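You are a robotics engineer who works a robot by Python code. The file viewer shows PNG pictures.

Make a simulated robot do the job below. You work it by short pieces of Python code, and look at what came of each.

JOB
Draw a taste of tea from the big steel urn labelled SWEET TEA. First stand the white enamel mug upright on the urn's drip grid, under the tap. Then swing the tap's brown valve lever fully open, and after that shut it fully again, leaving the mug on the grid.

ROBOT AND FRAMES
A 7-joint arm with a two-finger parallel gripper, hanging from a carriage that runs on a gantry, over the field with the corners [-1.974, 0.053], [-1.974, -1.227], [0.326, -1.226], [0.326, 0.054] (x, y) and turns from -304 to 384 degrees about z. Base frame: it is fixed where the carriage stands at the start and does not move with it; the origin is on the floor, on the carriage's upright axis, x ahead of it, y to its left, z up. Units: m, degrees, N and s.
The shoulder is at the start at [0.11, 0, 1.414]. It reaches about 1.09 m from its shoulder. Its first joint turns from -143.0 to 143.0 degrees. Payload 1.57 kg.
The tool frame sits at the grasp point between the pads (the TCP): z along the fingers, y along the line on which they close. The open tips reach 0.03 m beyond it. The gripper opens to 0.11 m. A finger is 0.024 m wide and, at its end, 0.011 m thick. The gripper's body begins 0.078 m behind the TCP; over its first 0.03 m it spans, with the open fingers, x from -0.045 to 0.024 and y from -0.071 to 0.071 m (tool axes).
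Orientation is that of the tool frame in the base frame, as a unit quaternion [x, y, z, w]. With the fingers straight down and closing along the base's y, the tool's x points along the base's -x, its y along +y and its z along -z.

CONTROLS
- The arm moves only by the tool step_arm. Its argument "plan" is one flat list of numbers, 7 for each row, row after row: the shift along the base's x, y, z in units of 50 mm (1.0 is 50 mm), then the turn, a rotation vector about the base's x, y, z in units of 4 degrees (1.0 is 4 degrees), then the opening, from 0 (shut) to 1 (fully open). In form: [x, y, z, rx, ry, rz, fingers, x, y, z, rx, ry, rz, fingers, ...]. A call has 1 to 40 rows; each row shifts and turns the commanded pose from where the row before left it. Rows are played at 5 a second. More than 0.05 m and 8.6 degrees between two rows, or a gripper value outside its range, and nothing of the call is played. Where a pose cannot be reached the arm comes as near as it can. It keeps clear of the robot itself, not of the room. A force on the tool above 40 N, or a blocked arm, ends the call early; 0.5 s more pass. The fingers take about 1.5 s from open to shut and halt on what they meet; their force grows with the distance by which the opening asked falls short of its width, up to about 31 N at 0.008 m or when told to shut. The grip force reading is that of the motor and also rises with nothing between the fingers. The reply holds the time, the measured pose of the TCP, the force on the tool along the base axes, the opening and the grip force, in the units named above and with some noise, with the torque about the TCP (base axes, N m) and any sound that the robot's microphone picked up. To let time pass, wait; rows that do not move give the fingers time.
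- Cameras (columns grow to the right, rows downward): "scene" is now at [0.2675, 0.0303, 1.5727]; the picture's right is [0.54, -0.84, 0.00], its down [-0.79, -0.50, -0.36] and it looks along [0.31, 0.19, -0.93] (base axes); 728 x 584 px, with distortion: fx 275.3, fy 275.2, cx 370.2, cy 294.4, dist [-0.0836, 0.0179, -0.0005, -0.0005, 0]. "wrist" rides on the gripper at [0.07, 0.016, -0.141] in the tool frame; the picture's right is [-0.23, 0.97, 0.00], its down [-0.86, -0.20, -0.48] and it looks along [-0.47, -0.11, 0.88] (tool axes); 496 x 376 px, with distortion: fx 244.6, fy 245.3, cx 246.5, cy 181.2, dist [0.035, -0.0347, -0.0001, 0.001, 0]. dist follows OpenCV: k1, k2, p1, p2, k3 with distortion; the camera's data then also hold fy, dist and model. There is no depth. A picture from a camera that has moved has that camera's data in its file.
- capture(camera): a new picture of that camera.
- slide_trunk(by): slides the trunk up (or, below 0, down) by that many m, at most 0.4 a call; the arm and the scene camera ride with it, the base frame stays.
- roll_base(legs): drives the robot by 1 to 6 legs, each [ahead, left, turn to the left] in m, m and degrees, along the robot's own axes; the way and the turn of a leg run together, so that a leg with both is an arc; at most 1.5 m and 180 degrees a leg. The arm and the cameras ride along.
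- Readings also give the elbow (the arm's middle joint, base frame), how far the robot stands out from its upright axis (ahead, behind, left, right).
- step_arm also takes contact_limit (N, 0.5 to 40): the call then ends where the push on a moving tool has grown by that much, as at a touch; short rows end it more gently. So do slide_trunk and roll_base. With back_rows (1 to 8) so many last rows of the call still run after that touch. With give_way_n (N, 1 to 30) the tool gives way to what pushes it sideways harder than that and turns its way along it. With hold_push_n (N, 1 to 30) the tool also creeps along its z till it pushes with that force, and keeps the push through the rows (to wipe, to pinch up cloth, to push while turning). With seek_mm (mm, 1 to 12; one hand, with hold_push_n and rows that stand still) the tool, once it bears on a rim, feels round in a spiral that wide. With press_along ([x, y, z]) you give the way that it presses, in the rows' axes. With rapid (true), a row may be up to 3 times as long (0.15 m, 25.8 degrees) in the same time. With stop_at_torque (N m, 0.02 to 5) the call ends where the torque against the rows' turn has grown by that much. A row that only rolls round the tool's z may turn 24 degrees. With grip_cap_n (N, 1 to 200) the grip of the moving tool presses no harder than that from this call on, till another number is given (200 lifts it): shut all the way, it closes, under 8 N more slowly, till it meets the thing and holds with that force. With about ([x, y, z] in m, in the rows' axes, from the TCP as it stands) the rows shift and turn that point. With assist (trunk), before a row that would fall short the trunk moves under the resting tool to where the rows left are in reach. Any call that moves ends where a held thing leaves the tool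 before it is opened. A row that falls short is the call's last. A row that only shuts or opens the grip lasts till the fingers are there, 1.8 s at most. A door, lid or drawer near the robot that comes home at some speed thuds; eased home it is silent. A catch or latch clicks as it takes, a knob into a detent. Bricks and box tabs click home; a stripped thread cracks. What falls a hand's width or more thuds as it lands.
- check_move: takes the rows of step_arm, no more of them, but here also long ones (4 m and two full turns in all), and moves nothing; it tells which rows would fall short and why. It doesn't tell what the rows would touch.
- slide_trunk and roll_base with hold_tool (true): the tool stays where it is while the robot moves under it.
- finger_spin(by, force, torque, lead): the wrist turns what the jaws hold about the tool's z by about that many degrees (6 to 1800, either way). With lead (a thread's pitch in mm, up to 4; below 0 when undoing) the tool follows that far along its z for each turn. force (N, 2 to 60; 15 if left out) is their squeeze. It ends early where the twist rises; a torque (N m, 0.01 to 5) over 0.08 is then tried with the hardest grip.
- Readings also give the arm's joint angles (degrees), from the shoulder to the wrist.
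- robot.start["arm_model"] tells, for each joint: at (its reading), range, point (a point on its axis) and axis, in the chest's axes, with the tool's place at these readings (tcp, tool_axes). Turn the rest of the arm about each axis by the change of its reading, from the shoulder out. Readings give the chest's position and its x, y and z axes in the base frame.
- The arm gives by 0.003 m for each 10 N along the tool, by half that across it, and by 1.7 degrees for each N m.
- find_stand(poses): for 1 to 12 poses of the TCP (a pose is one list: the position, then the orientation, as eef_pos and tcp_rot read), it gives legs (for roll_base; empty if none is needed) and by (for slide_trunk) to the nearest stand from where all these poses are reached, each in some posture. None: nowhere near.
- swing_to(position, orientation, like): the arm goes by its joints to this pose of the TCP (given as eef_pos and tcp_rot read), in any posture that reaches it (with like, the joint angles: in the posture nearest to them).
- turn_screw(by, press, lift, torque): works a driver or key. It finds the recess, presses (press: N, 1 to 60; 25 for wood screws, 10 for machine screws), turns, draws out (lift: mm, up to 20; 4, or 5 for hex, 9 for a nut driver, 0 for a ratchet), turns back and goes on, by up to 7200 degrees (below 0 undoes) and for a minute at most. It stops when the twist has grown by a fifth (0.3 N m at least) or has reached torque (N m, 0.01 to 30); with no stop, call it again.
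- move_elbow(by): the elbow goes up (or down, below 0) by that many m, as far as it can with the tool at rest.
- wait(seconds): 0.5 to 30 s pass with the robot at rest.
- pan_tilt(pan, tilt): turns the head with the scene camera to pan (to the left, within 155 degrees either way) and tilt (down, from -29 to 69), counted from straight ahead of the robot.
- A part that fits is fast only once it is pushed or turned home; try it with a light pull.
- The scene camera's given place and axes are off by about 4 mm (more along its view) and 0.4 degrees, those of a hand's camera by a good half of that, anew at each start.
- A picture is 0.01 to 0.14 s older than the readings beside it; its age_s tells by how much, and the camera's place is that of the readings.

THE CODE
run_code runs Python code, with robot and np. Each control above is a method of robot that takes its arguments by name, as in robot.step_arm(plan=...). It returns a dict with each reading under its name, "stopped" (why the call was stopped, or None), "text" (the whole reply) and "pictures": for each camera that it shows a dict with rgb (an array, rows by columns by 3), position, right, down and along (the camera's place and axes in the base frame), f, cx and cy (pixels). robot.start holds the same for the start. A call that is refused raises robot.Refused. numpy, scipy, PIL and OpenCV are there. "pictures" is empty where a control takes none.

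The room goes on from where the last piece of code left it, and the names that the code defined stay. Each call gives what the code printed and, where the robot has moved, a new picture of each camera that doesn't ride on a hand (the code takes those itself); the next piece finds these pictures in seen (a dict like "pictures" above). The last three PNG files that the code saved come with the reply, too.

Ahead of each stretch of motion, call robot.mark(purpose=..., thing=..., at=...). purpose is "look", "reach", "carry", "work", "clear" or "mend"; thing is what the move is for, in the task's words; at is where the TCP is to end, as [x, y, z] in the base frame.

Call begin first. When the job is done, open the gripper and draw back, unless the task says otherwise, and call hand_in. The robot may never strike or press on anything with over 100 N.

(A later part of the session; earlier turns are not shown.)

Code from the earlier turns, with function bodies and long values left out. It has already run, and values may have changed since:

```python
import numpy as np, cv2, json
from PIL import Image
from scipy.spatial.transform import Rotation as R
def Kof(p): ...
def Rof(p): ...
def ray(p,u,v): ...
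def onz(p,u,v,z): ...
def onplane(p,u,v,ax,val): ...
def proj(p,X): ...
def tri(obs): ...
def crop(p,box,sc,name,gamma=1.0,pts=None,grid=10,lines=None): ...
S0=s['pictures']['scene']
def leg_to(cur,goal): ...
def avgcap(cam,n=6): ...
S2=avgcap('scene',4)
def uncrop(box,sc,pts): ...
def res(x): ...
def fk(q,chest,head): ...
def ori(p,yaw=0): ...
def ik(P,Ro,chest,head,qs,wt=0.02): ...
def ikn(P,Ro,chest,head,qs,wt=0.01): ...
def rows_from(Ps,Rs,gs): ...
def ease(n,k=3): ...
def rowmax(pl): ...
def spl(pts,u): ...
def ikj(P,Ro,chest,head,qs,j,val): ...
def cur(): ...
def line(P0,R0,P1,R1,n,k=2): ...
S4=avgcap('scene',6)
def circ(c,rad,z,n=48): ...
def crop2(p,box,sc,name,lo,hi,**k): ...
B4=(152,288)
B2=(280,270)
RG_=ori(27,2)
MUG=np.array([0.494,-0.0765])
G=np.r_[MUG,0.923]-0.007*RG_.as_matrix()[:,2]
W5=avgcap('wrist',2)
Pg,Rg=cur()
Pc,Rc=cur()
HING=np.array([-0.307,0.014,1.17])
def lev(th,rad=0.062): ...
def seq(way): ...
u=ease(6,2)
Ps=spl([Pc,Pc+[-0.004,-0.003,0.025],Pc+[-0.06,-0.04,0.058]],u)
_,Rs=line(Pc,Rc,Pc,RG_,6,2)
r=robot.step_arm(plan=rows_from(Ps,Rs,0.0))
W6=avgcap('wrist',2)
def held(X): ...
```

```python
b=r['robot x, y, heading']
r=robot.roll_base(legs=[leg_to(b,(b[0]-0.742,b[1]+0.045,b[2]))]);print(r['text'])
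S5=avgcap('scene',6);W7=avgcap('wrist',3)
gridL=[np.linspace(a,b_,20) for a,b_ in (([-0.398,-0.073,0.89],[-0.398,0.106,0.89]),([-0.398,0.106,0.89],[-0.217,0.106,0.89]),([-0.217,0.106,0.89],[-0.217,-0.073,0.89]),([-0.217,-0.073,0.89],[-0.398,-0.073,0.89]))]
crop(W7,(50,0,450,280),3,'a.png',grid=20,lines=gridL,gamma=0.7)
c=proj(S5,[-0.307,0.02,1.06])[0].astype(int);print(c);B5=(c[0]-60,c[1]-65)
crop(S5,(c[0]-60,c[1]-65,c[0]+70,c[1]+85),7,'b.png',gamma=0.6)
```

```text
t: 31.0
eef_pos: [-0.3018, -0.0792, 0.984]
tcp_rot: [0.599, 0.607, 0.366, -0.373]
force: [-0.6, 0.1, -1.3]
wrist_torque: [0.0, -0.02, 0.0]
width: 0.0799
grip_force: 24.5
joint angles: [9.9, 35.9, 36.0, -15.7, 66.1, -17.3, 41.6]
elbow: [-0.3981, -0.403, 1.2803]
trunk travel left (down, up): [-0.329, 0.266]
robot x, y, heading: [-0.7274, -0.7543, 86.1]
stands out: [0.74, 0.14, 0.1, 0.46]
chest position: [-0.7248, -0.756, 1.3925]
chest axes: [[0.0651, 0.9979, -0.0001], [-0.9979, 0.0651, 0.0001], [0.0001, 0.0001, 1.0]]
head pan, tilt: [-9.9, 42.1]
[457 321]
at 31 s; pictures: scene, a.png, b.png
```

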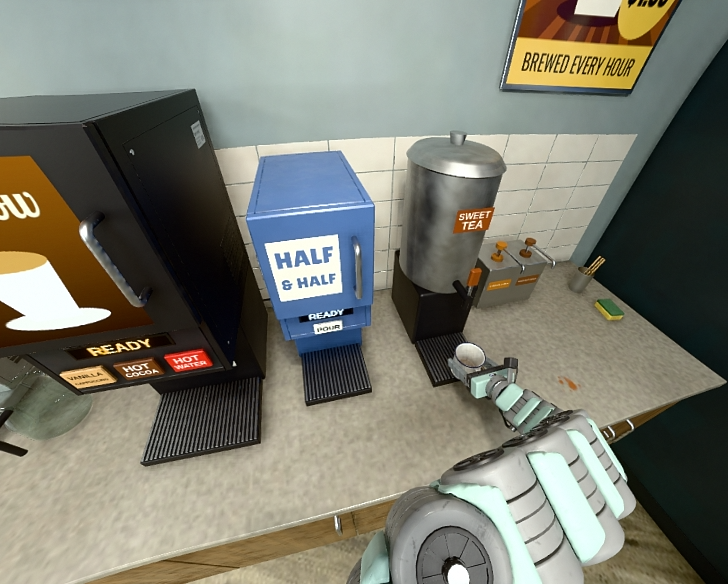

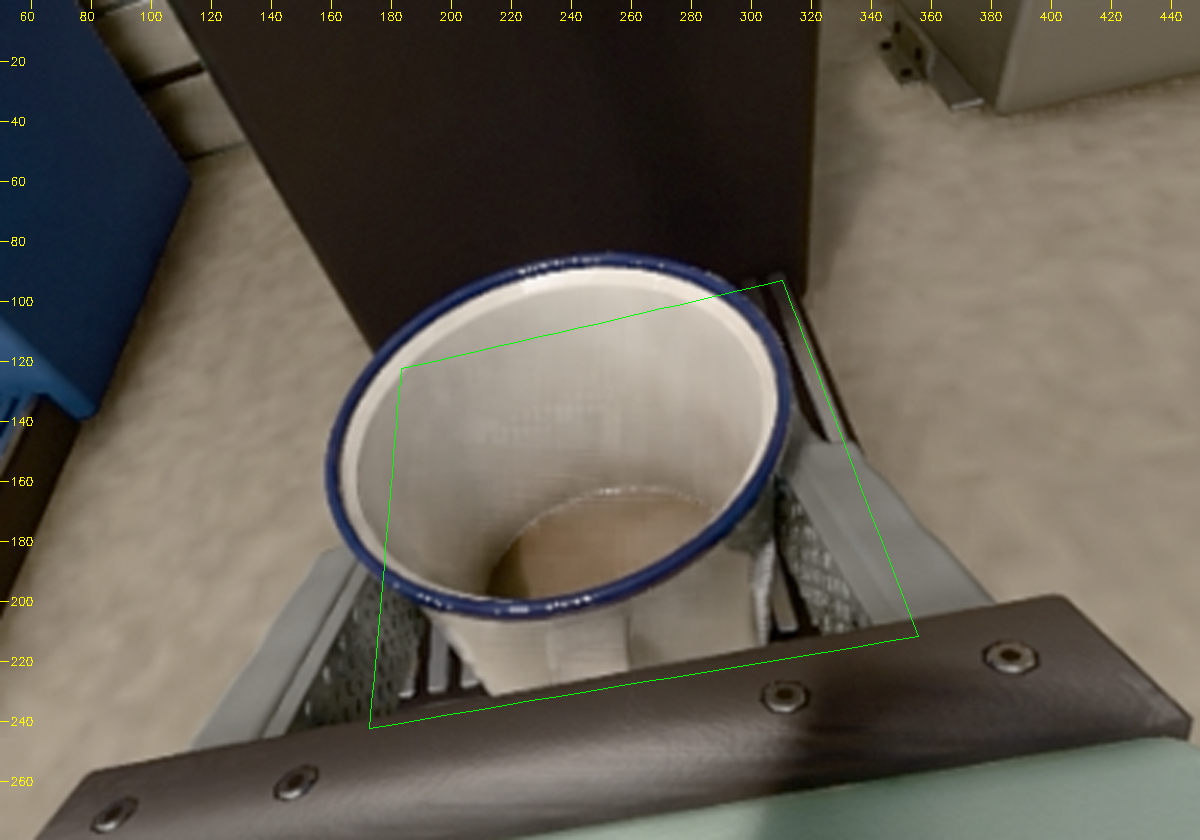

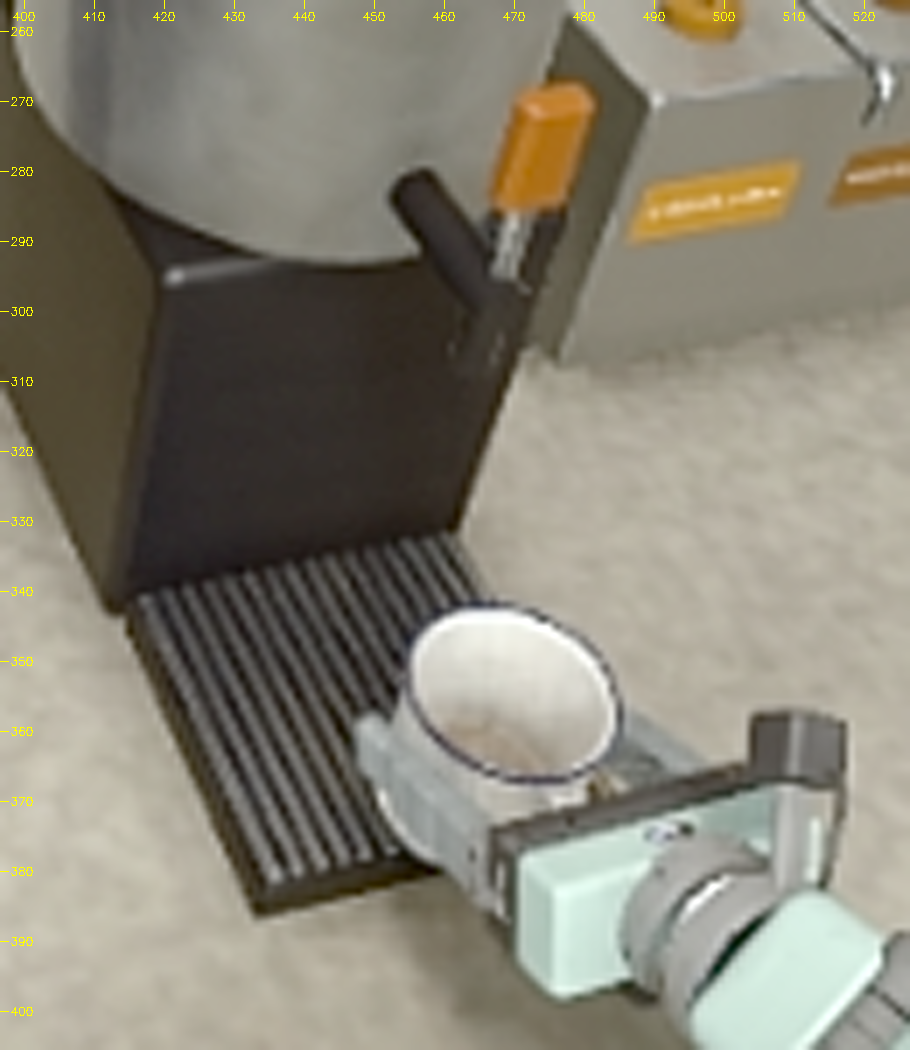

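```python
OB={}
for nm,a,b_,c_ in (('paddle top front mid',(362,183),(80,108),(567,108)),('paddle top centre',(361,168),(88,96),(555,98)),('paddle bottom front mid',(373,309),(136,218),(538,211)),('stem foot',(385,378),(199,271),(504,273)),('nozzle end centre',(397,478),(256,362),(478,357)),('grid FL',(238,1100),(227,902),(260,890)),('grid FL bot',(246,1131),(250,931),(256,917)),('stand top L',(97,355),(85,249),(174,277)),('bar2 front',(283,1082),(263,884),(295,873))):
    ob=[(S2,*uncrop(B2,7,[a])[0]),(S4,*uncrop(B4,7,[b_])[0]),(S5,*uncrop(B5,7,[c_])[0])];OB[nm]=ob
    print(nm,tri(ob), tri(ob[1:])[0])
print(tri([(S0,555.5,360),(S2,693,429),(S5,727,381)]))
crop(S5,(B5[0],B5[1],B5[0]+130,B5[1]+150),7,'b.png',gamma=0.6,pts=held(circ(MUG,0.0438,0.955)))
crop2(S5,(440,260,495,320),14,'a.png',0,90,gamma=0.8)
```

```text
paddle top front mid (array([-0.3065,  0.0057,  1.2619]), [array([-0.2, -0. ]), array([0.2, 0.8]), array([ 0. , -0.8])]) [-0.3068  0.0057  1.2619]
paddle top centre (array([-0.3065,  0.013 ,  1.2608]), [array([-0.4,  0. ]), array([0.4, 0.7]), array([ 0.2, -0.7])]) [-0.3071  0.013   1.2608]
paddle bottom front mid (array([-0.3083,  0.0012,  1.2176]), [array([-0.2,  0.4]), array([0.2, 0.3]), array([ 0.1, -0.6])]) [-0.3087  0.0009  1.2174]
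stem foot (array([-0.3072,  0.0103,  1.1794]), [array([-0.3,  0.1]), array([0.2, 0.7]), array([ 0. , -0.7])]) [-0.3076  0.0102  1.1793]
nozzle end centre (array([-0.3074,  0.0089,  1.1337]), [array([-0.1,  0.3]), array([ 0.1, -0. ]), array([ 0. , -0.2])]) [-0.3076  0.0087  1.1336]
grid FL (array([-0.3983, -0.0759,  0.908 ]), [array([-0.7,  0.2]), array([0.4, 0.1]), array([ 0.3, -0.3])]) [-0.3994 -0.0761  0.9082]
grid FL bot (array([-0.398 , -0.0788,  0.8877]), [array([-0.5,  0. ]), array([ 0.3, -0.1]), array([ 0.2, -0. ])]) [-0.3987 -0.0788  0.8878]
stand top L (array([-0.401 ,  0.0963,  1.1204]), [array([-0.5,  0.2]), array([0.3, 0.2]), array([ 0.2, -0.4])]) [-0.4016  0.0961  1.1205]
bar2 front (array([-0.3817, -0.0744,  0.9132]), [array([-0.9, -0. ]), array([0.5, 0.4]), array([ 0.3, -0.4])]) [-0.383  -0.0743  0.9134]
(array([ 0.5998, -0.326 ,  0.8759]), [array([0.1, 0.1]), array([-0.3, -0.6]), array([0.3, 0.4])])
at 31 s; pictures: b.png, a.png
```

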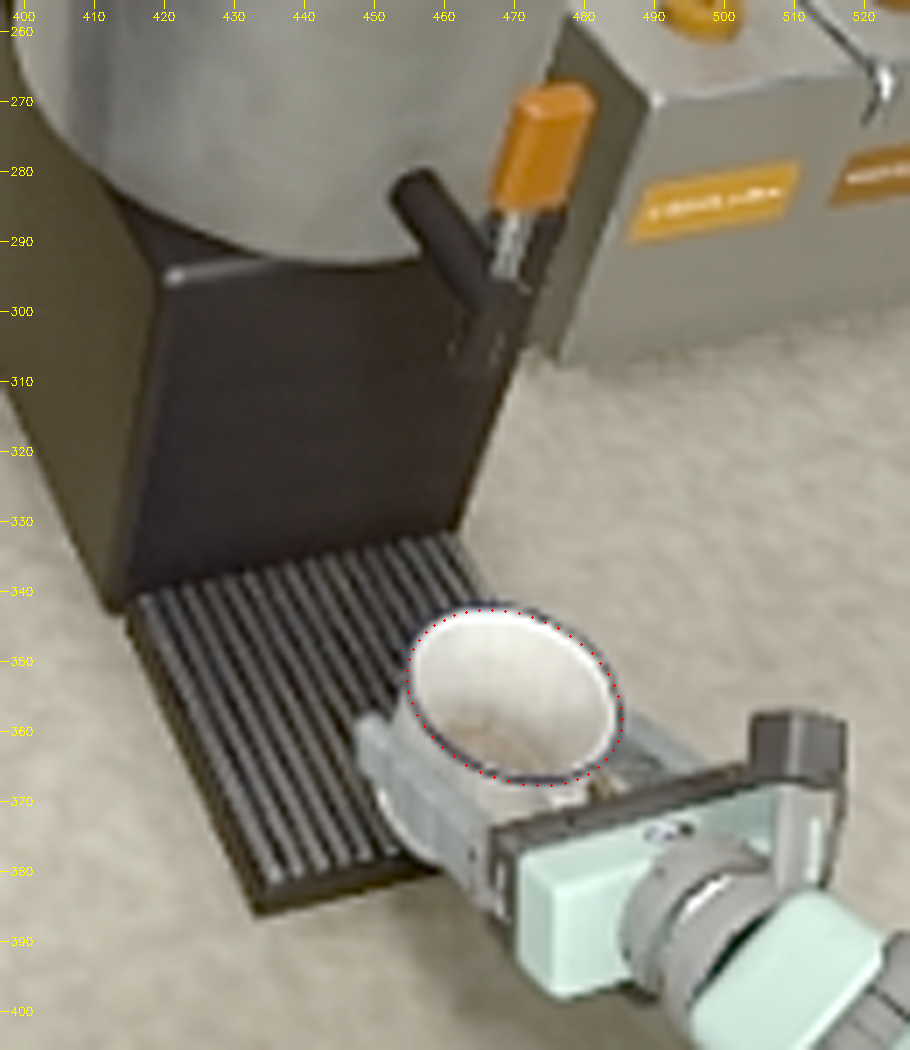

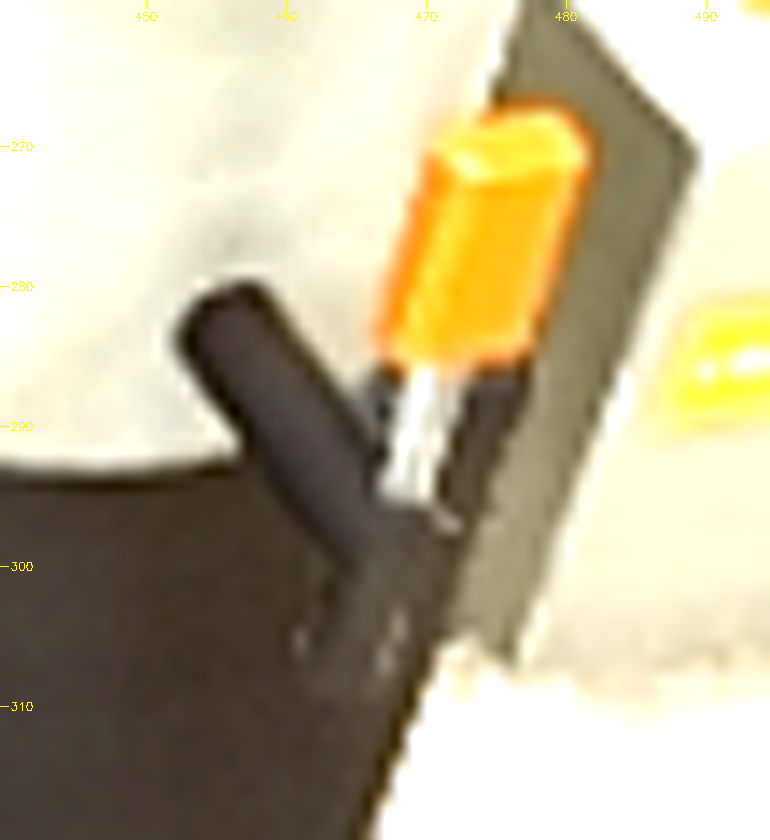

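```python
Pc,Rc=cur();RP=ori(27,1)
T=np.array([-0.307,0.0045,0.974])
Ps=spl([Pc,[-0.306,-0.015,0.983],T],ease(6,2));_,Rs=line(Pc,Rc,Pc,RP,6,2)
r=robot.step_arm(plan=rows_from(Ps,Rs,0.0));print(r['text'])
if not r['stopped']:
    r=robot.step_arm(plan=[0,0,-0.04,0,0,0,0]*17,contact_limit=2.5);print(r['text'])
W8=avgcap('wrist',2);crop(W8,(50,0,450,280),3,'a.png',grid=20,gamma=0.7)
```

```text
t: 32.6
eef_pos: [-0.3084, 0.0057, 0.9722]
tcp_rot: [0.599, 0.607, 0.367, -0.373]
force: [0.1, -0.4, -0.8]
wrist_torque: [-0.03, -0.03, -0.03]
width: 0.0799
grip_force: 24.2
joint angles: [7.0, 31.7, 27.4, -11.6, 81.1, -17.4, 54.5]
elbow: [-0.4288, -0.3332, 1.2473]
joints allow a turn about the tool's z of: [130.0, -290.0]
trunk travel left (down, up): [-0.321, 0.274]
robot x, y, heading: [-0.7278, -0.7543, 86.1]
stands out: [0.823, 0.14, 0.1, 0.449]
chest position: [-0.726, -0.756, 1.3839]
chest axes: [[0.065, 0.9979, -0.0001], [-0.9979, 0.065, 0.0001], [0.0001, 0.0001, 1.0]]
head pan, tilt: [-9.9, 42.1]
t: 35.4
eef_pos: [-0.3073, 0.0063, 0.9554]
tcp_rot: [0.598, 0.607, 0.366, -0.373]
force: [0.1, 0.5, 0.4]
wrist_torque: [0.05, -0.03, 0.0]
width: 0.0799
grip_force: 24.2
joint angles: [7.4, 30.2, 26.1, -10.7, 84.7, -17.8, 55.4]
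elbow: [-0.4329, -0.3351, 1.229]
joints allow a turn about the tool's z of: [130.0, -290.0]
trunk travel left (down, up): [-0.322, 0.273]
robot x, y, heading: [-0.7278, -0.7543, 86.1]
stands out: [0.823, 0.14, 0.1, 0.45]
chest position: [-0.7259, -0.7559, 1.3839]
chest axes: [[0.065, 0.9979, 0.0], [-0.9979, 0.065, 0.0], [0.0, 0.0, 1.0]]
head pan, tilt: [-9.9, 42.1]
stopped in row 11: the force on the tool changed by as much as was asked; the commanded pose now lies on the row's line, as far along as the tool got
at 35 s; pictures: scene, a.png
```

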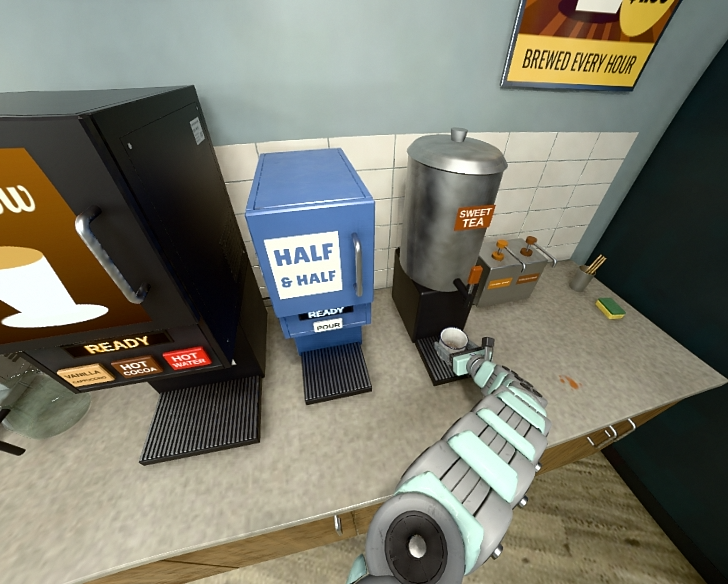

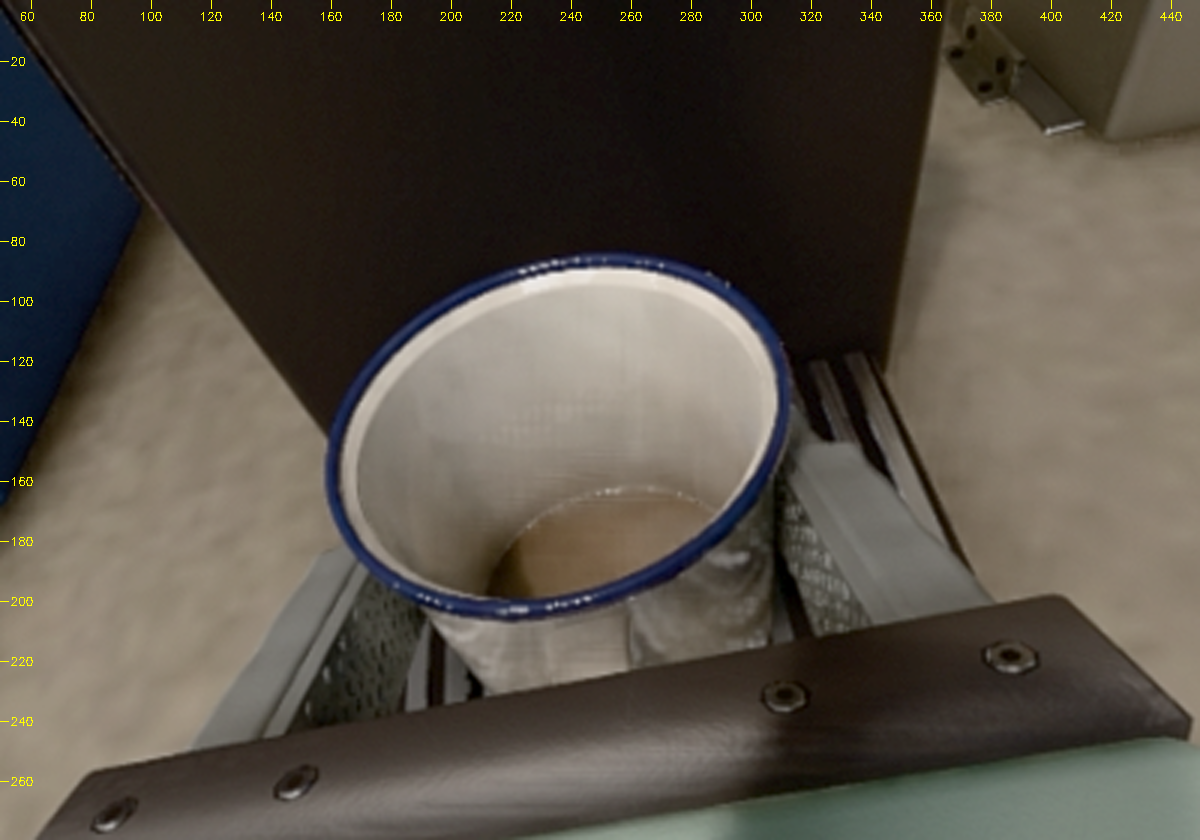

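```python
Pc,Rc=cur();Ppl=Pc.copy()
HING=np.array([-0.3072,0.011,1.175])
def upath(p0,n=18):
    R1=ori(p0);zt=R1.as_matrix()[:,2]
    pre=lev(0,0.064)-0.075*zt
    u=ease(n,3)
    Ps=spl([Pc,Pc+[0.001,-0.06,0.032],Pc+[0.001,-0.095,0.10],[-0.307,-0.075,1.22],pre],u)
    rv=(R1*Rc.inv()).as_rotvec()
    Rs=[R.from_rotvec(rv*np.clip((a-0.2)/0.8,0,1))*Rc for a in u]
    return list(Ps),Rs
for p0 in (40,45,50,55,60):
    Ps,Rs=upath(p0)
    print(rowmax(rows_from(Ps,Rs,1.0)))
    Ps+=[lev(0,0.064)];Rs+=[ori(p0)]
    for th in list(range(10,100,10))+list(range(80,-10,-10)): Ps.append(lev(th,0.064));Rs.append(ori(p0-th))
    print(p0,robot.check_move(plan=rows_from(Ps,Rs,1.0))['text'])
```

```text
(18, np.float64(0.0275), np.float64(1.09))
40 every row is in reach
(18, np.float64(0.0279), np.float64(1.51))
45 every row is in reach
(18, np.float64(0.0284), np.float64(1.92))
50 every row is in reach
(18, np.float64(0.0288), np.float64(2.34))
55 every row is in reach
(18, np.float64(0.0292), np.float64(2.75))
60 every row is in reach
at 35 s; pictures: scene
```

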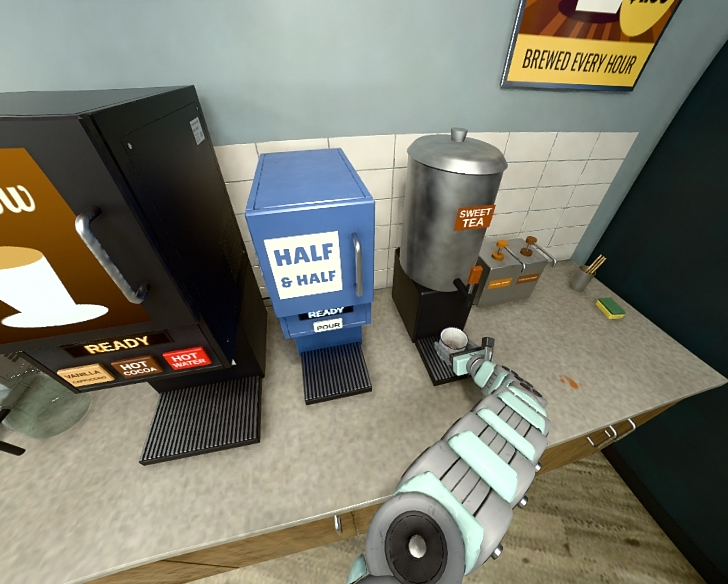

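```python
Ps,Rs=upath(50,16)
gs=[1.0]*9+[0.55]*8
pl=rows_from(Ps,Rs,gs);print(rowmax(pl))
robot.mark(purpose='clear',thing='white enamel mug',at=[float(x) for x in Pc])
r=robot.step_arm(plan=[0,0,0,0,0,0,1.0]);print(r['width'],r['force'],r['stopped'])
robot.mark(purpose='reach',thing="tap's brown valve lever",at=[float(x) for x in lev(0,0.064)])
if r['width']>0.105:
    r=robot.step_arm(plan=pl);print(r['text'])
S6=avgcap('scene',6);W9=avgcap('wrist',4)
crop(W9,(140,40,350,250),5,'a.png',grid=20,gamma=0.7,pts=[[-0.3065,0.0057,1.2619],[-0.3083,0.0012,1.2176],[-0.3072,0.0103,1.1794],[-0.3074,0.0089,1.1337]])
crop(S6,(B5[0],B5[1],B5[0]+130,B5[1]+150),7,'b.png',gamma=0.6,pts=circ([-0.3075,0.012],0.0438,0.986))
```

```text
(16, np.float64(0.0317), np.float64(2.22))
0.1098 [-0.2, 0.5, 0.5] None
t: 42.1
eef_pos: [-0.3057, -0.0383, 1.2956]
tcp_rot: [0.663, 0.665, 0.242, -0.243]
force: [0.3, 0.5, -0.4]
wrist_torque: [0.0, 0.03, -0.03]
width: 0.0615
grip_force: 0.0
joint angles: [9.0, 29.8, 24.6, 12.9, 38.9, -38.0, 143.0]
elbow: [-0.4367, -0.3305, 1.3764]
joints allow a turn about the tool's z of: [40.0, -330.0]
trunk travel left (down, up): [-0.322, 0.273]
robot x, y, heading: [-0.7278, -0.7543, 86.1]
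stands out: [0.775, 0.14, 0.1, 0.447]
chest position: [-0.7277, -0.758, 1.3825]
chest axes: [[0.065, 0.9979, 0.0001], [-0.9979, 0.065, 0.0], [0.0, -0.0001, 1.0]]
head pan, tilt: [-9.9, 42.1]
at 42 s; pictures: scene, a.png, b.png
```

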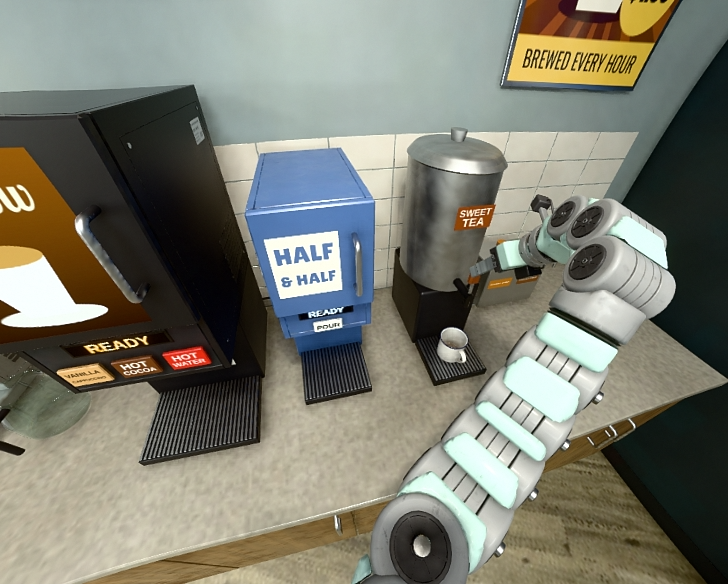

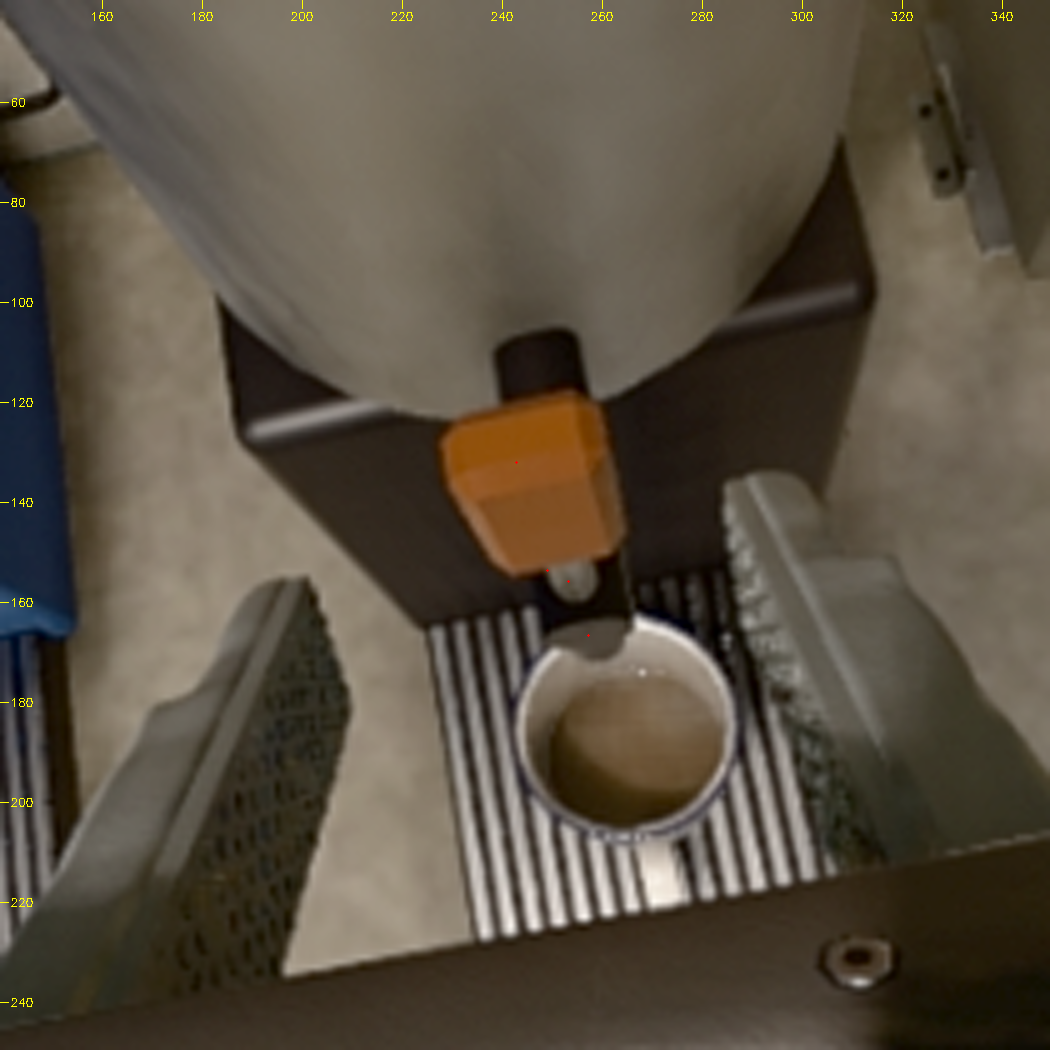

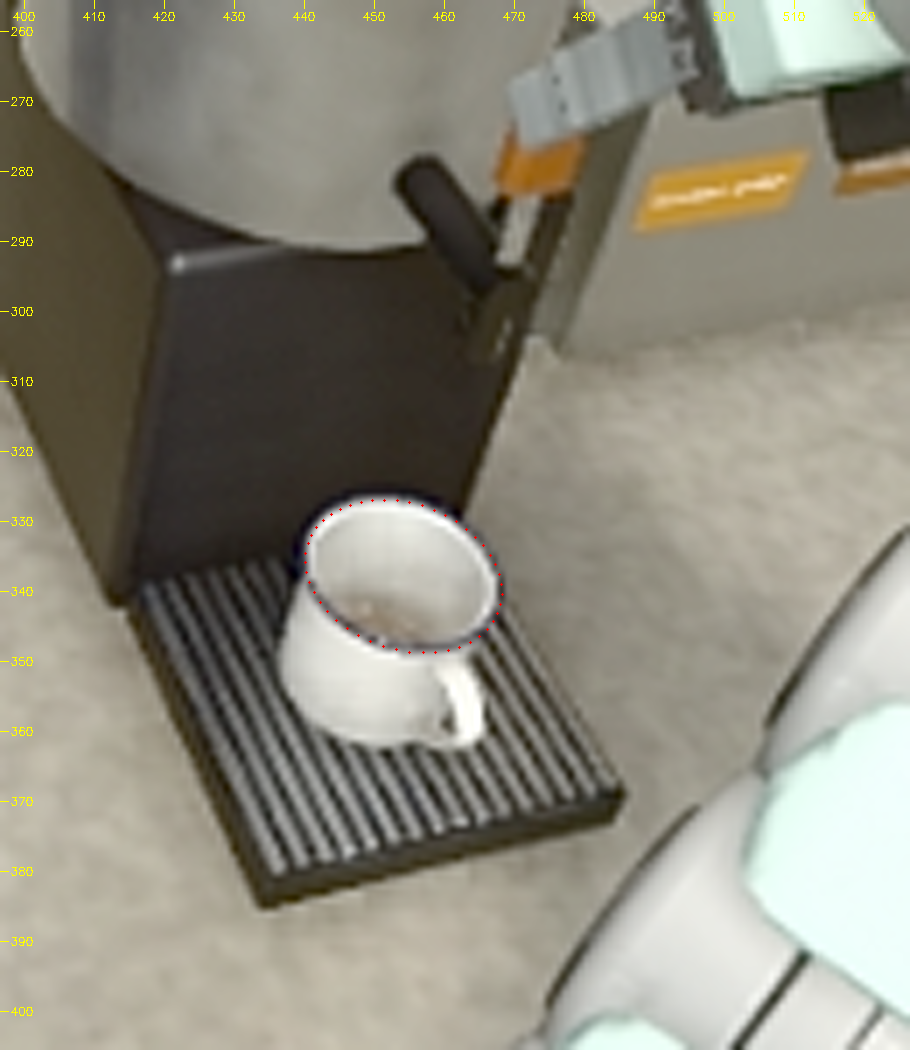

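```python
BW=(140,40)
for nm,q in (('paddle top centre',(520,433)),('paddle top front mid',(527,473)),('paddle bottom front mid',(560,566)),('stem foot',(574,580)),('stand top L',(250,435))):
    print(nm,tri(OB[nm]+[(W9,*uncrop(BW,5,[q])[0])]))
for q in uncrop(BW,5,[(440,440),(447,482),(603,408),(612,450),(462,502),(597,475)]): print(onz(W9,*q,1.256))
print('pipe end top',onz(W9,*uncrop(BW,5,[(585,619)])[0],1.179))
print('pipe end centre',tri([(S2,*uncrop((310,285),14,[(370,662)])[0]),(S4,*uncrop((150,290),14,[(468,615)])[0]),(W9,*uncrop(BW,5,[(588,638)])[0])]))
print('pipe root top',tri([(S4,*uncrop((150,290),14,[(555,262)])[0]),(S5,*uncrop((440,260),14,[(228,285)])[0]),(W9,*uncrop(BW,5,[(535,331)])[0])]))
print('mug',onz(W9,*uncrop(BW,5,[(627,727)])[0],0.986))
def wire(x0,y0,zt,zb,zp):
    L=[]
    for z in (zt,zb): L.append(np.array([[x0+a*0.0135,y0+b_*0.008,z] for a,b_ in ((-1,-1),(1,-1),(1,1),(-1,1),(-1,-1))]))
    L.append(np.array([[x0,y0,zb],[x0,y0,zp+0.012]]))
    t=np.linspace(0,2*np.pi,25)
    for y in (y0-0.012,0.083): L.append(np.c_[x0+0.012*np.cos(t),np.full(25,y),zp+0.012*np.sin(t)])
    return L
L=wire(-0.3062,0.0105,1.261,1.216,1.168)
crop(S2,(315,285,355,350),12,'t1.png',gamma=0.5,lines=L);crop(S4,(152,290,202,355),12,'t2.png',gamma=0.5,lines=L);crop(S5,(445,255,490,320),12,'t3.png',gamma=0.5,lines=L)
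import os
Image.fromarray(np.hstack([np.array(Image.open(f't{i}.png')) for i in (1,2,3)])).save('a.png')
for i in (1,2,3): os.remove(f't{i}.png')
```

```text
paddle top centre (array([-0.3061,  0.0122,  1.261 ]), [array([-0.2,  0.2]), array([0.4, 0.8]), array([ 0.5, -0.6]), array([-1.4, -1. ])])
paddle top front mid (array([-0.3061,  0.0048,  1.2622]), [array([0.1, 0.2]), array([0.2, 1. ]), array([ 0.4, -0.6]), array([-1.6, -1.3])])
paddle bottom front mid (array([-0.3076,  0.0015,  1.2173]), [array([0.2, 0.3]), array([0.6, 0.2]), array([ 0.2, -0.6]), array([-1.9,  0.5])])
stem foot (array([-0.3068,  0.0103,  1.1793]), [array([-0. ,  0.1]), array([0.4, 0.7]), array([ 0.2, -0.7]), array([-1. ,  0.1])])
stand top L (array([-0.4  ,  0.096,  1.12 ]), [array([-0. ,  0.3]), array([0.7, 0.4]), array([ 0.5, -0.2]), array([-2. , -0.6])])
[-0.3193  0.0153  1.256 ]
[-0.3193  0.0075  1.256 ]
[-0.2909  0.0144  1.256 ]
[-0.2908  0.0067  1.256 ]
[-0.3174  0.0034  1.256 ]
[-0.294   0.0029  1.256 ]
pipe end top [-0.3049  0.0006  1.179 ]
pipe end centre (array([-0.3057,  0.0008,  1.1643]), [array([ 0.3, -0.1]), array([-0.3,  0.3]), array([-0. , -0.6])])
pipe root top (array([-0.306 ,  0.0806,  1.1718]), [array([0.1, 0.9]), array([ 0.7, -0. ]), array([-1.6, -2. ])])
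mug [-0.3077  0.0097  0.986 ]
at 42 s; pictures: a.png
```

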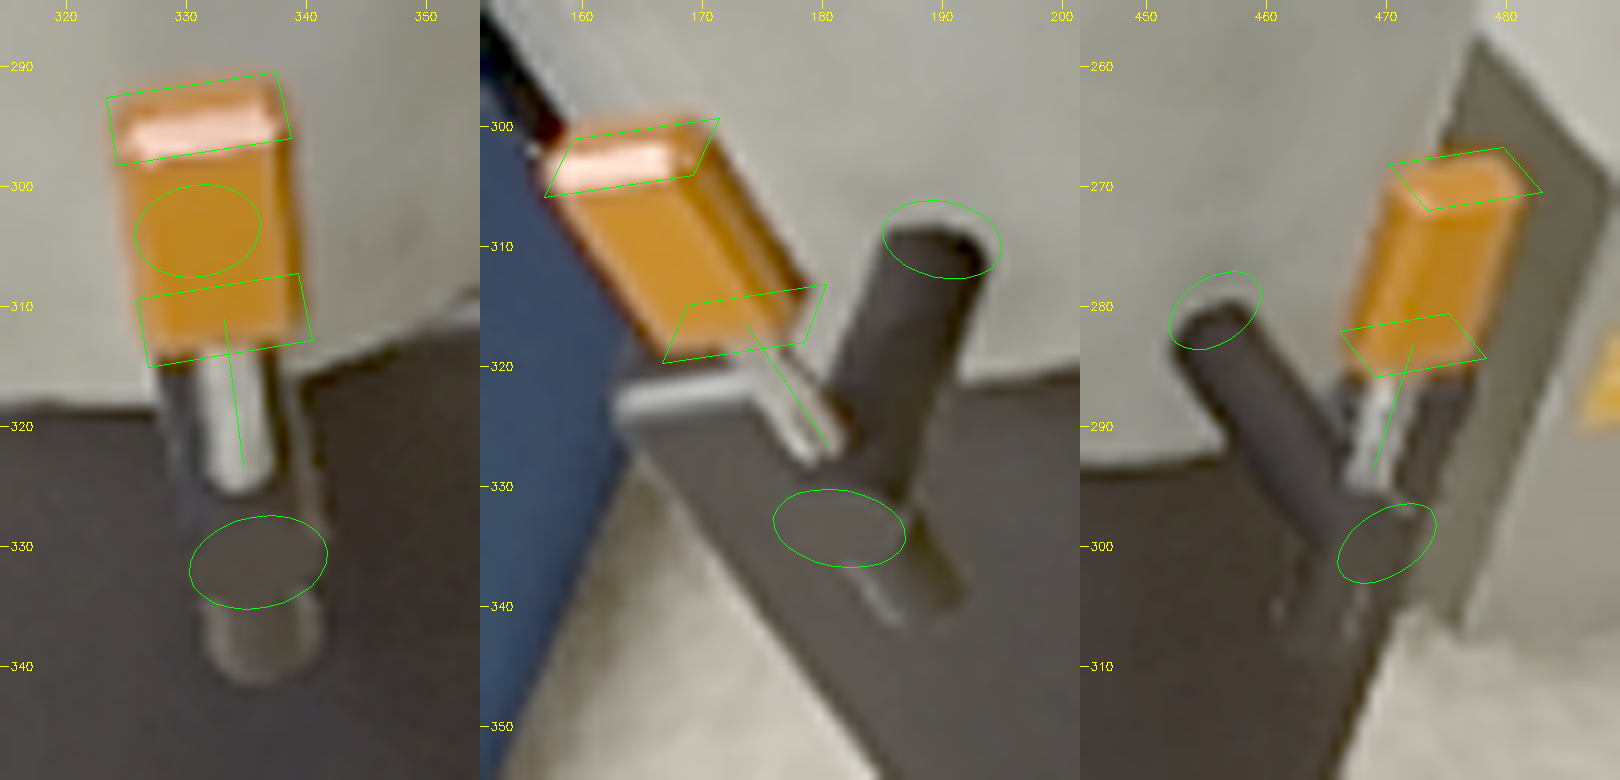

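```python
HING=np.array([-0.3055,0.010,1.178]);RAD=0.063
Pc,Rc=cur()
Ps,Rs=line(Pc,Rc,lev(0,RAD),ori(50),6,2)
pl=rows_from(Ps,Rs,[0.55,0.55,0.55,0.5,0.45,0.42,0.42])
print(robot.check_move(plan=pl)['text'])
r=robot.step_arm(plan=pl);print(r['text'])
W10=avgcap('wrist',3)
L=wire(-0.3055,0.010,1.261,1.216,1.165)
crop(W10,(140,40,350,250),5,'a.png',grid=20,gamma=0.7,lines=L,pts=[cur()[0]])
```

```text
every row is in reach
t: 43.8
eef_pos: [-0.3065, 0.0098, 1.2413]
tcp_rot: [0.665, 0.665, 0.243, -0.239]
force: [-0.6, 0.2, -0.1]
wrist_torque: [-0.02, 0.02, 0.01]
width: 0.0457
grip_force: 0.1
joint angles: [6.9, 30.2, 22.4, 9.6, 31.9, -33.9, 138.9]
elbow: [-0.4505, -0.3011, 1.3547]
joints allow a turn about the tool's z of: [40.0, -320.0]
trunk travel left (down, up): [-0.313, 0.282]
robot x, y, heading: [-0.7278, -0.7543, 86.1]
stands out: [0.822, 0.14, 0.1, 0.443]
chest position: [-0.7266, -0.7573, 1.3772]
chest axes: [[0.0651, 0.9979, 0.0], [-0.9979, 0.0651, 0.0], [0.0, 0.0, 1.0]]
head pan, tilt: [-9.9, 42.1]
at 44 s; pictures: scene, a.png
```

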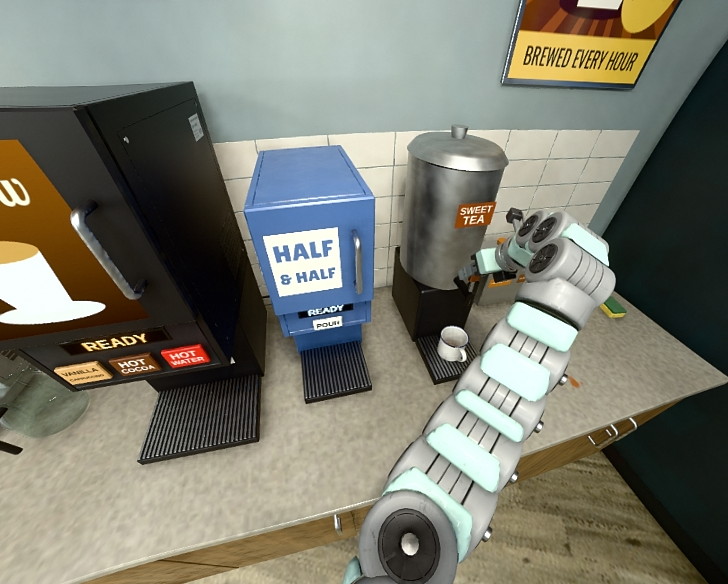

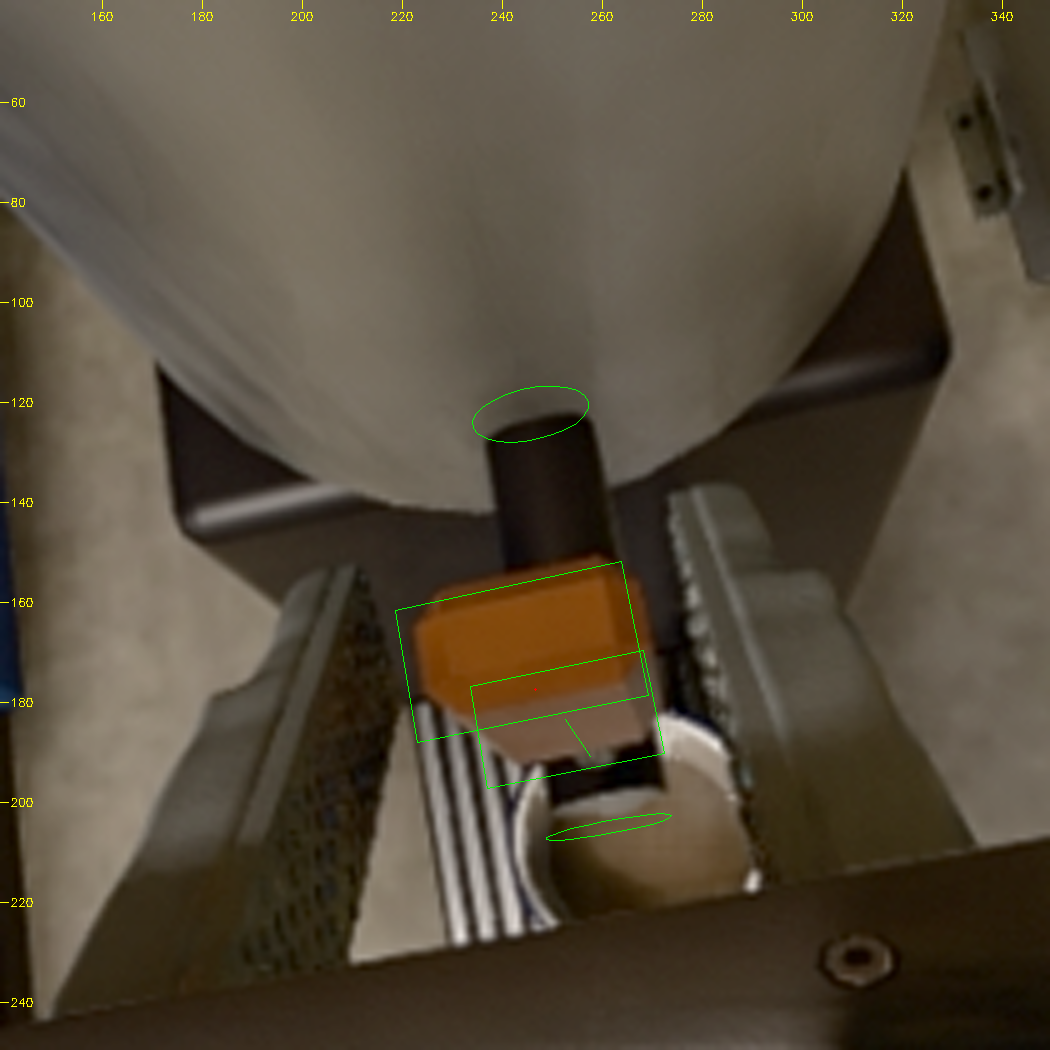

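```python
HING=np.array([-0.3055,0.011,1.178])
r=robot.step_arm(plan=[0.01,0,0,0,0,0,0.35, 0,0,0,0,0,0,0.0],grip_cap_n=15);print(r['text'])
PL0,RL0=cur();W11=avgcap('wrist',2)
def ang():
    P,Ro=cur();d=P-HING
    return round(float((Ro*RL0.inv()).as_rotvec(degrees=True)[0]),1),round(float(np.degrees(np.arctan2(-d[1],d[2]))),1),round(float(np.hypot(d[1],d[2])),4)
def swing(deg,step=4,lim=10):
    global r
    n=int(np.ceil(abs(deg)/step));P,_=cur();ab=HING-P;ab[0]=0
    r=robot.step_arm(plan=[0,0,0,deg/n/4,0,0,0.0]*n,about=[float(x) for x in ab],contact_limit=lim)
    print(r['text']);print('angle',ang())
robot.mark(purpose='work',thing="tap's brown valve lever",at=[float(x) for x in lev(75,RAD)])
if 0.02<r['width']<0.033: swing(20)
W12=avgcap('wrist',1)
crop(W11,(140,80,350,250),4,'a.png',grid=20,gamma=0.7);crop(W12,(140,80,350,250),4,'b.png',grid=20,gamma=0.7)
```

```text
t: 45.4
eef_pos: [-0.3043, 0.0096, 1.242]
tcp_rot: [0.666, 0.664, 0.242, -0.24]
force: [4.5, 0.6, 0.4]
wrist_torque: [0.01, 0.18, 0.09]
width: 0.0279
grip_force: 14.6
joint angles: [7.1, 30.4, 22.2, 9.5, 31.7, -33.8, 138.7]
elbow: [-0.4515, -0.2984, 1.3597]
joints allow a turn about the tool's z of: [40.0, -320.0]
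trunk travel left (down, up): [-0.313, 0.282]
robot x, y, heading: [-0.7278, -0.7543, 86.1]
stands out: [0.822, 0.14, 0.1, 0.446]
chest position: [-0.7262, -0.7572, 1.3772]
chest axes: [[0.0652, 0.9979, 0.0], [-0.9979, 0.0652, -0.0004], [-0.0004, 0.0, 1.0]]
head pan, tilt: [-9.9, 42.1]
t: 46.9
eef_pos: [-0.3054, -0.0118, 1.2376]
tcp_rot: [0.614, 0.612, 0.353, -0.352]
force: [6.4, -0.5, -0.1]
wrist_torque: [-0.1, 0.07, 0.14]
width: 0.0279
grip_force: 14.6
joint angles: [6.3, 21.5, 32.4, 14.6, 73.2, -28.5, 145.5]
elbow: [-0.4235, -0.3876, 1.2552]
joints allow a turn about the tool's z of: [30.0, -320.0]
trunk travel left (down, up): [-0.313, 0.282]
robot x, y, heading: [-0.7278, -0.7543, 86.1]
stands out: [0.804, 0.14, 0.1, 0.448]
chest position: [-0.7247, -0.7571, 1.3744]
chest axes: [[0.0652, 0.9979, -0.0004], [-0.9979, 0.0652, -0.0005], [-0.0005, 0.0004, 1.0]]
head pan, tilt: [-9.9, 42.1]
angle (20.0, 20.9, 0.0638)
at 47 s; pictures: scene, a.png, b.png
```

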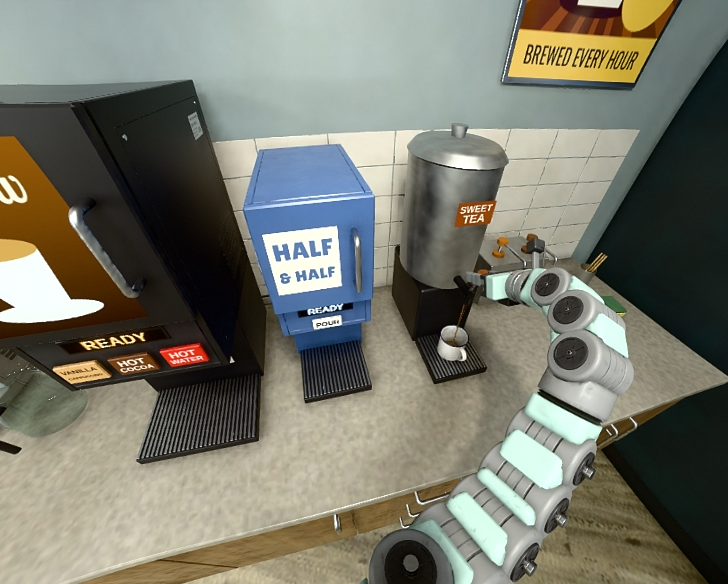

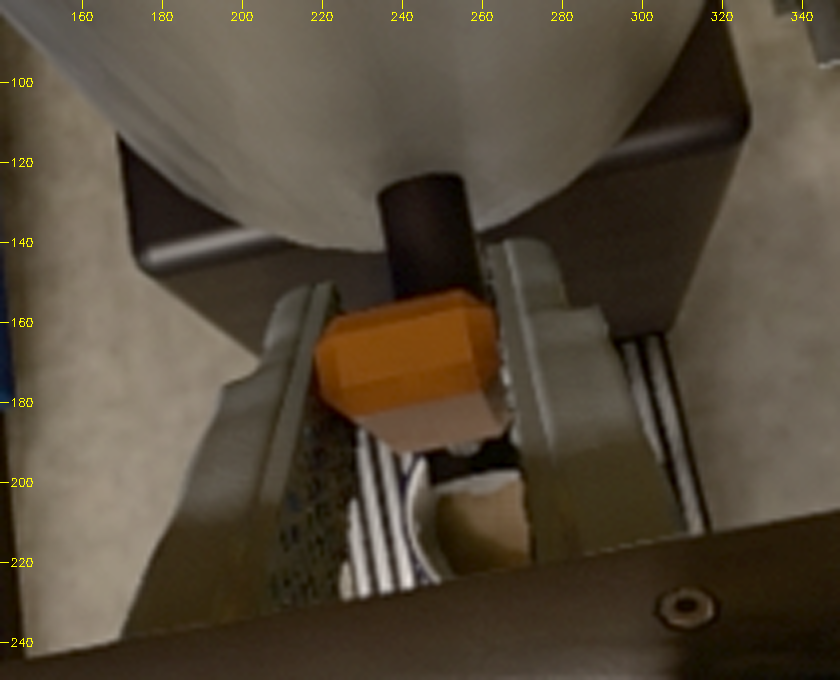

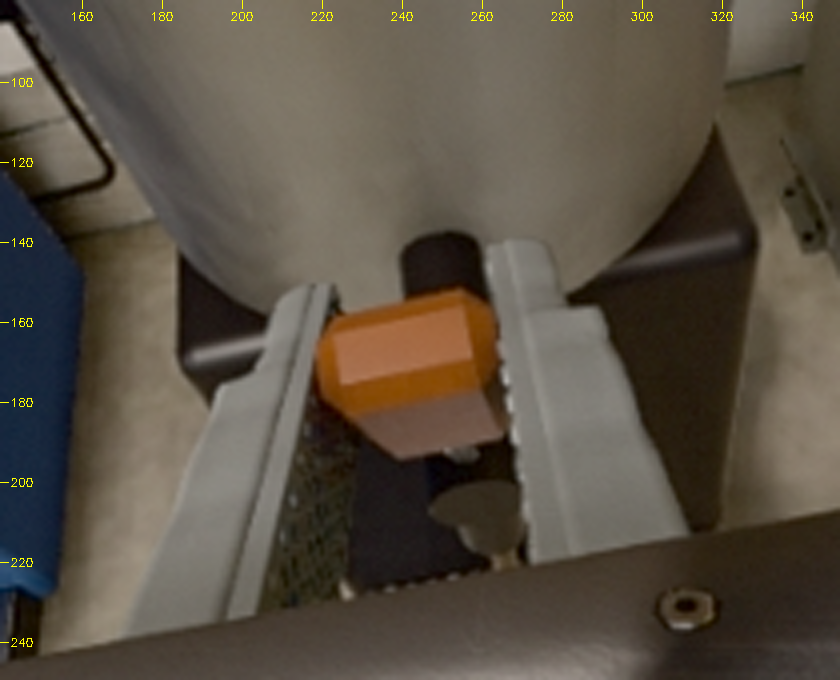

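```python
HING=np.array([-0.3045,0.011,1.175])
def ftr():
    a=np.radians(ang()[1]);F=np.array(r['force'])
    return round(float(F@[0,-np.cos(a),-np.sin(a)]),1),round(float(F@[0,-np.sin(a),np.cos(a)]),1),F[0]
def swing(deg,step=4,lim=10,dx=0.0):
    global r
    n=int(np.ceil(abs(deg)/step));P,_=cur();ab=HING-P;ab[0]=0
    pl=np.tile([0,0,0,deg/n/4,0,0,0.0],(n,1));k=min(n,3);pl[:k,0]=dx/k/0.05
    kw=dict(contact_limit=lim) if lim else {}
    r=robot.step_arm(plan=[float(x) for x in pl.ravel()],about=[float(x) for x in ab],**kw)
    print('t',r['t'],'angle',ang(),'F tan,rad,x',ftr(),r['wrist_torque'],r['width'],r['joint angles'],r['stopped'],[l for l in r['text'].split('\n') if 'sound' in l or 'short' in l])
swing(80,dx=0.0012)
atstop=False
for i in range(2):
    if not r['stopped']: break
    a0=ang()[1]
    swing(2.5,lim=None)
    if ftr()[0]<-4: atstop=True;break
    if ang()[0]<95: swing(100-ang()[0])
W13=robot.capture(camera='wrist')['pictures']['wrist'];S7=robot.capture(camera='scene')['pictures']['scene'];Aopen=ang();Popen=cur()
if atstop:
    robot.mark(purpose='work',thing="tap's brown valve lever",at=[float(x) for x in PL0])
    swing(-(ang()[0]-10),step=6,lim=None)
    swing(-(ang()[0]+8),step=3,lim=8)
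W14=robot.capture(camera='wrist')['pictures']['wrist']
crop(W13,(140,80,350,250),4,'a.png',grid=20,gamma=0.7);crop(S7,(B5[0],B5[1],B5[0]+130,B5[1]+150),6,'b.png',gamma=0.6);crop(W14,(140,80,350,250),4,'c.png',grid=20,gamma=0.7)
```

```text
t 51.7 angle (45.0, 41.0, 0.0646) F tan,rad,x (-3.8, -3.7, np.float64(3.9)) [0.21, -0.02, 0.06] 0.0279 [24.5, 14.1, 24.8, 19.6, 93.8, -18.0, 140.0] stopped in row 8: the force on the tool changed by as much as was asked; the commanded pose now lies on the row's line, as far along as the tool got []
t 52.4 angle (47.0, 42.5, 0.0653) F tan,rad,x (-5.9, -1.6, np.float64(3.6)) [-0.19, -0.14, -0.02] 0.0279 [25.8, 13.7, 23.7, 19.8, 94.7, -17.3, 138.2] None []
t 54.5 angle (10.0, 7.8, 0.0674) F tan,rad,x (1.6, 4.7, np.float64(2.4)) [-0.06, 0.03, -0.09] 0.0279 [6.6, 26.0, 27.2, 12.7, 52.4, -32.3, 143.0] None []
t 55.9 angle (4.4, 2.3, 0.0664) F tan,rad,x (2.1, -0.8, np.float64(-0.6)) [-0.11, -0.11, -0.14] 0.0279 [8.0, 28.5, 23.5, 11.2, 40.3, -33.5, 141.0] stopped in row 4: the force on the tool changed by as much as was asked; the commanded pose now lies on the row's line, as far along as the tool got []
at 56 s; pictures: scene, a.png, b.png, c.png
```

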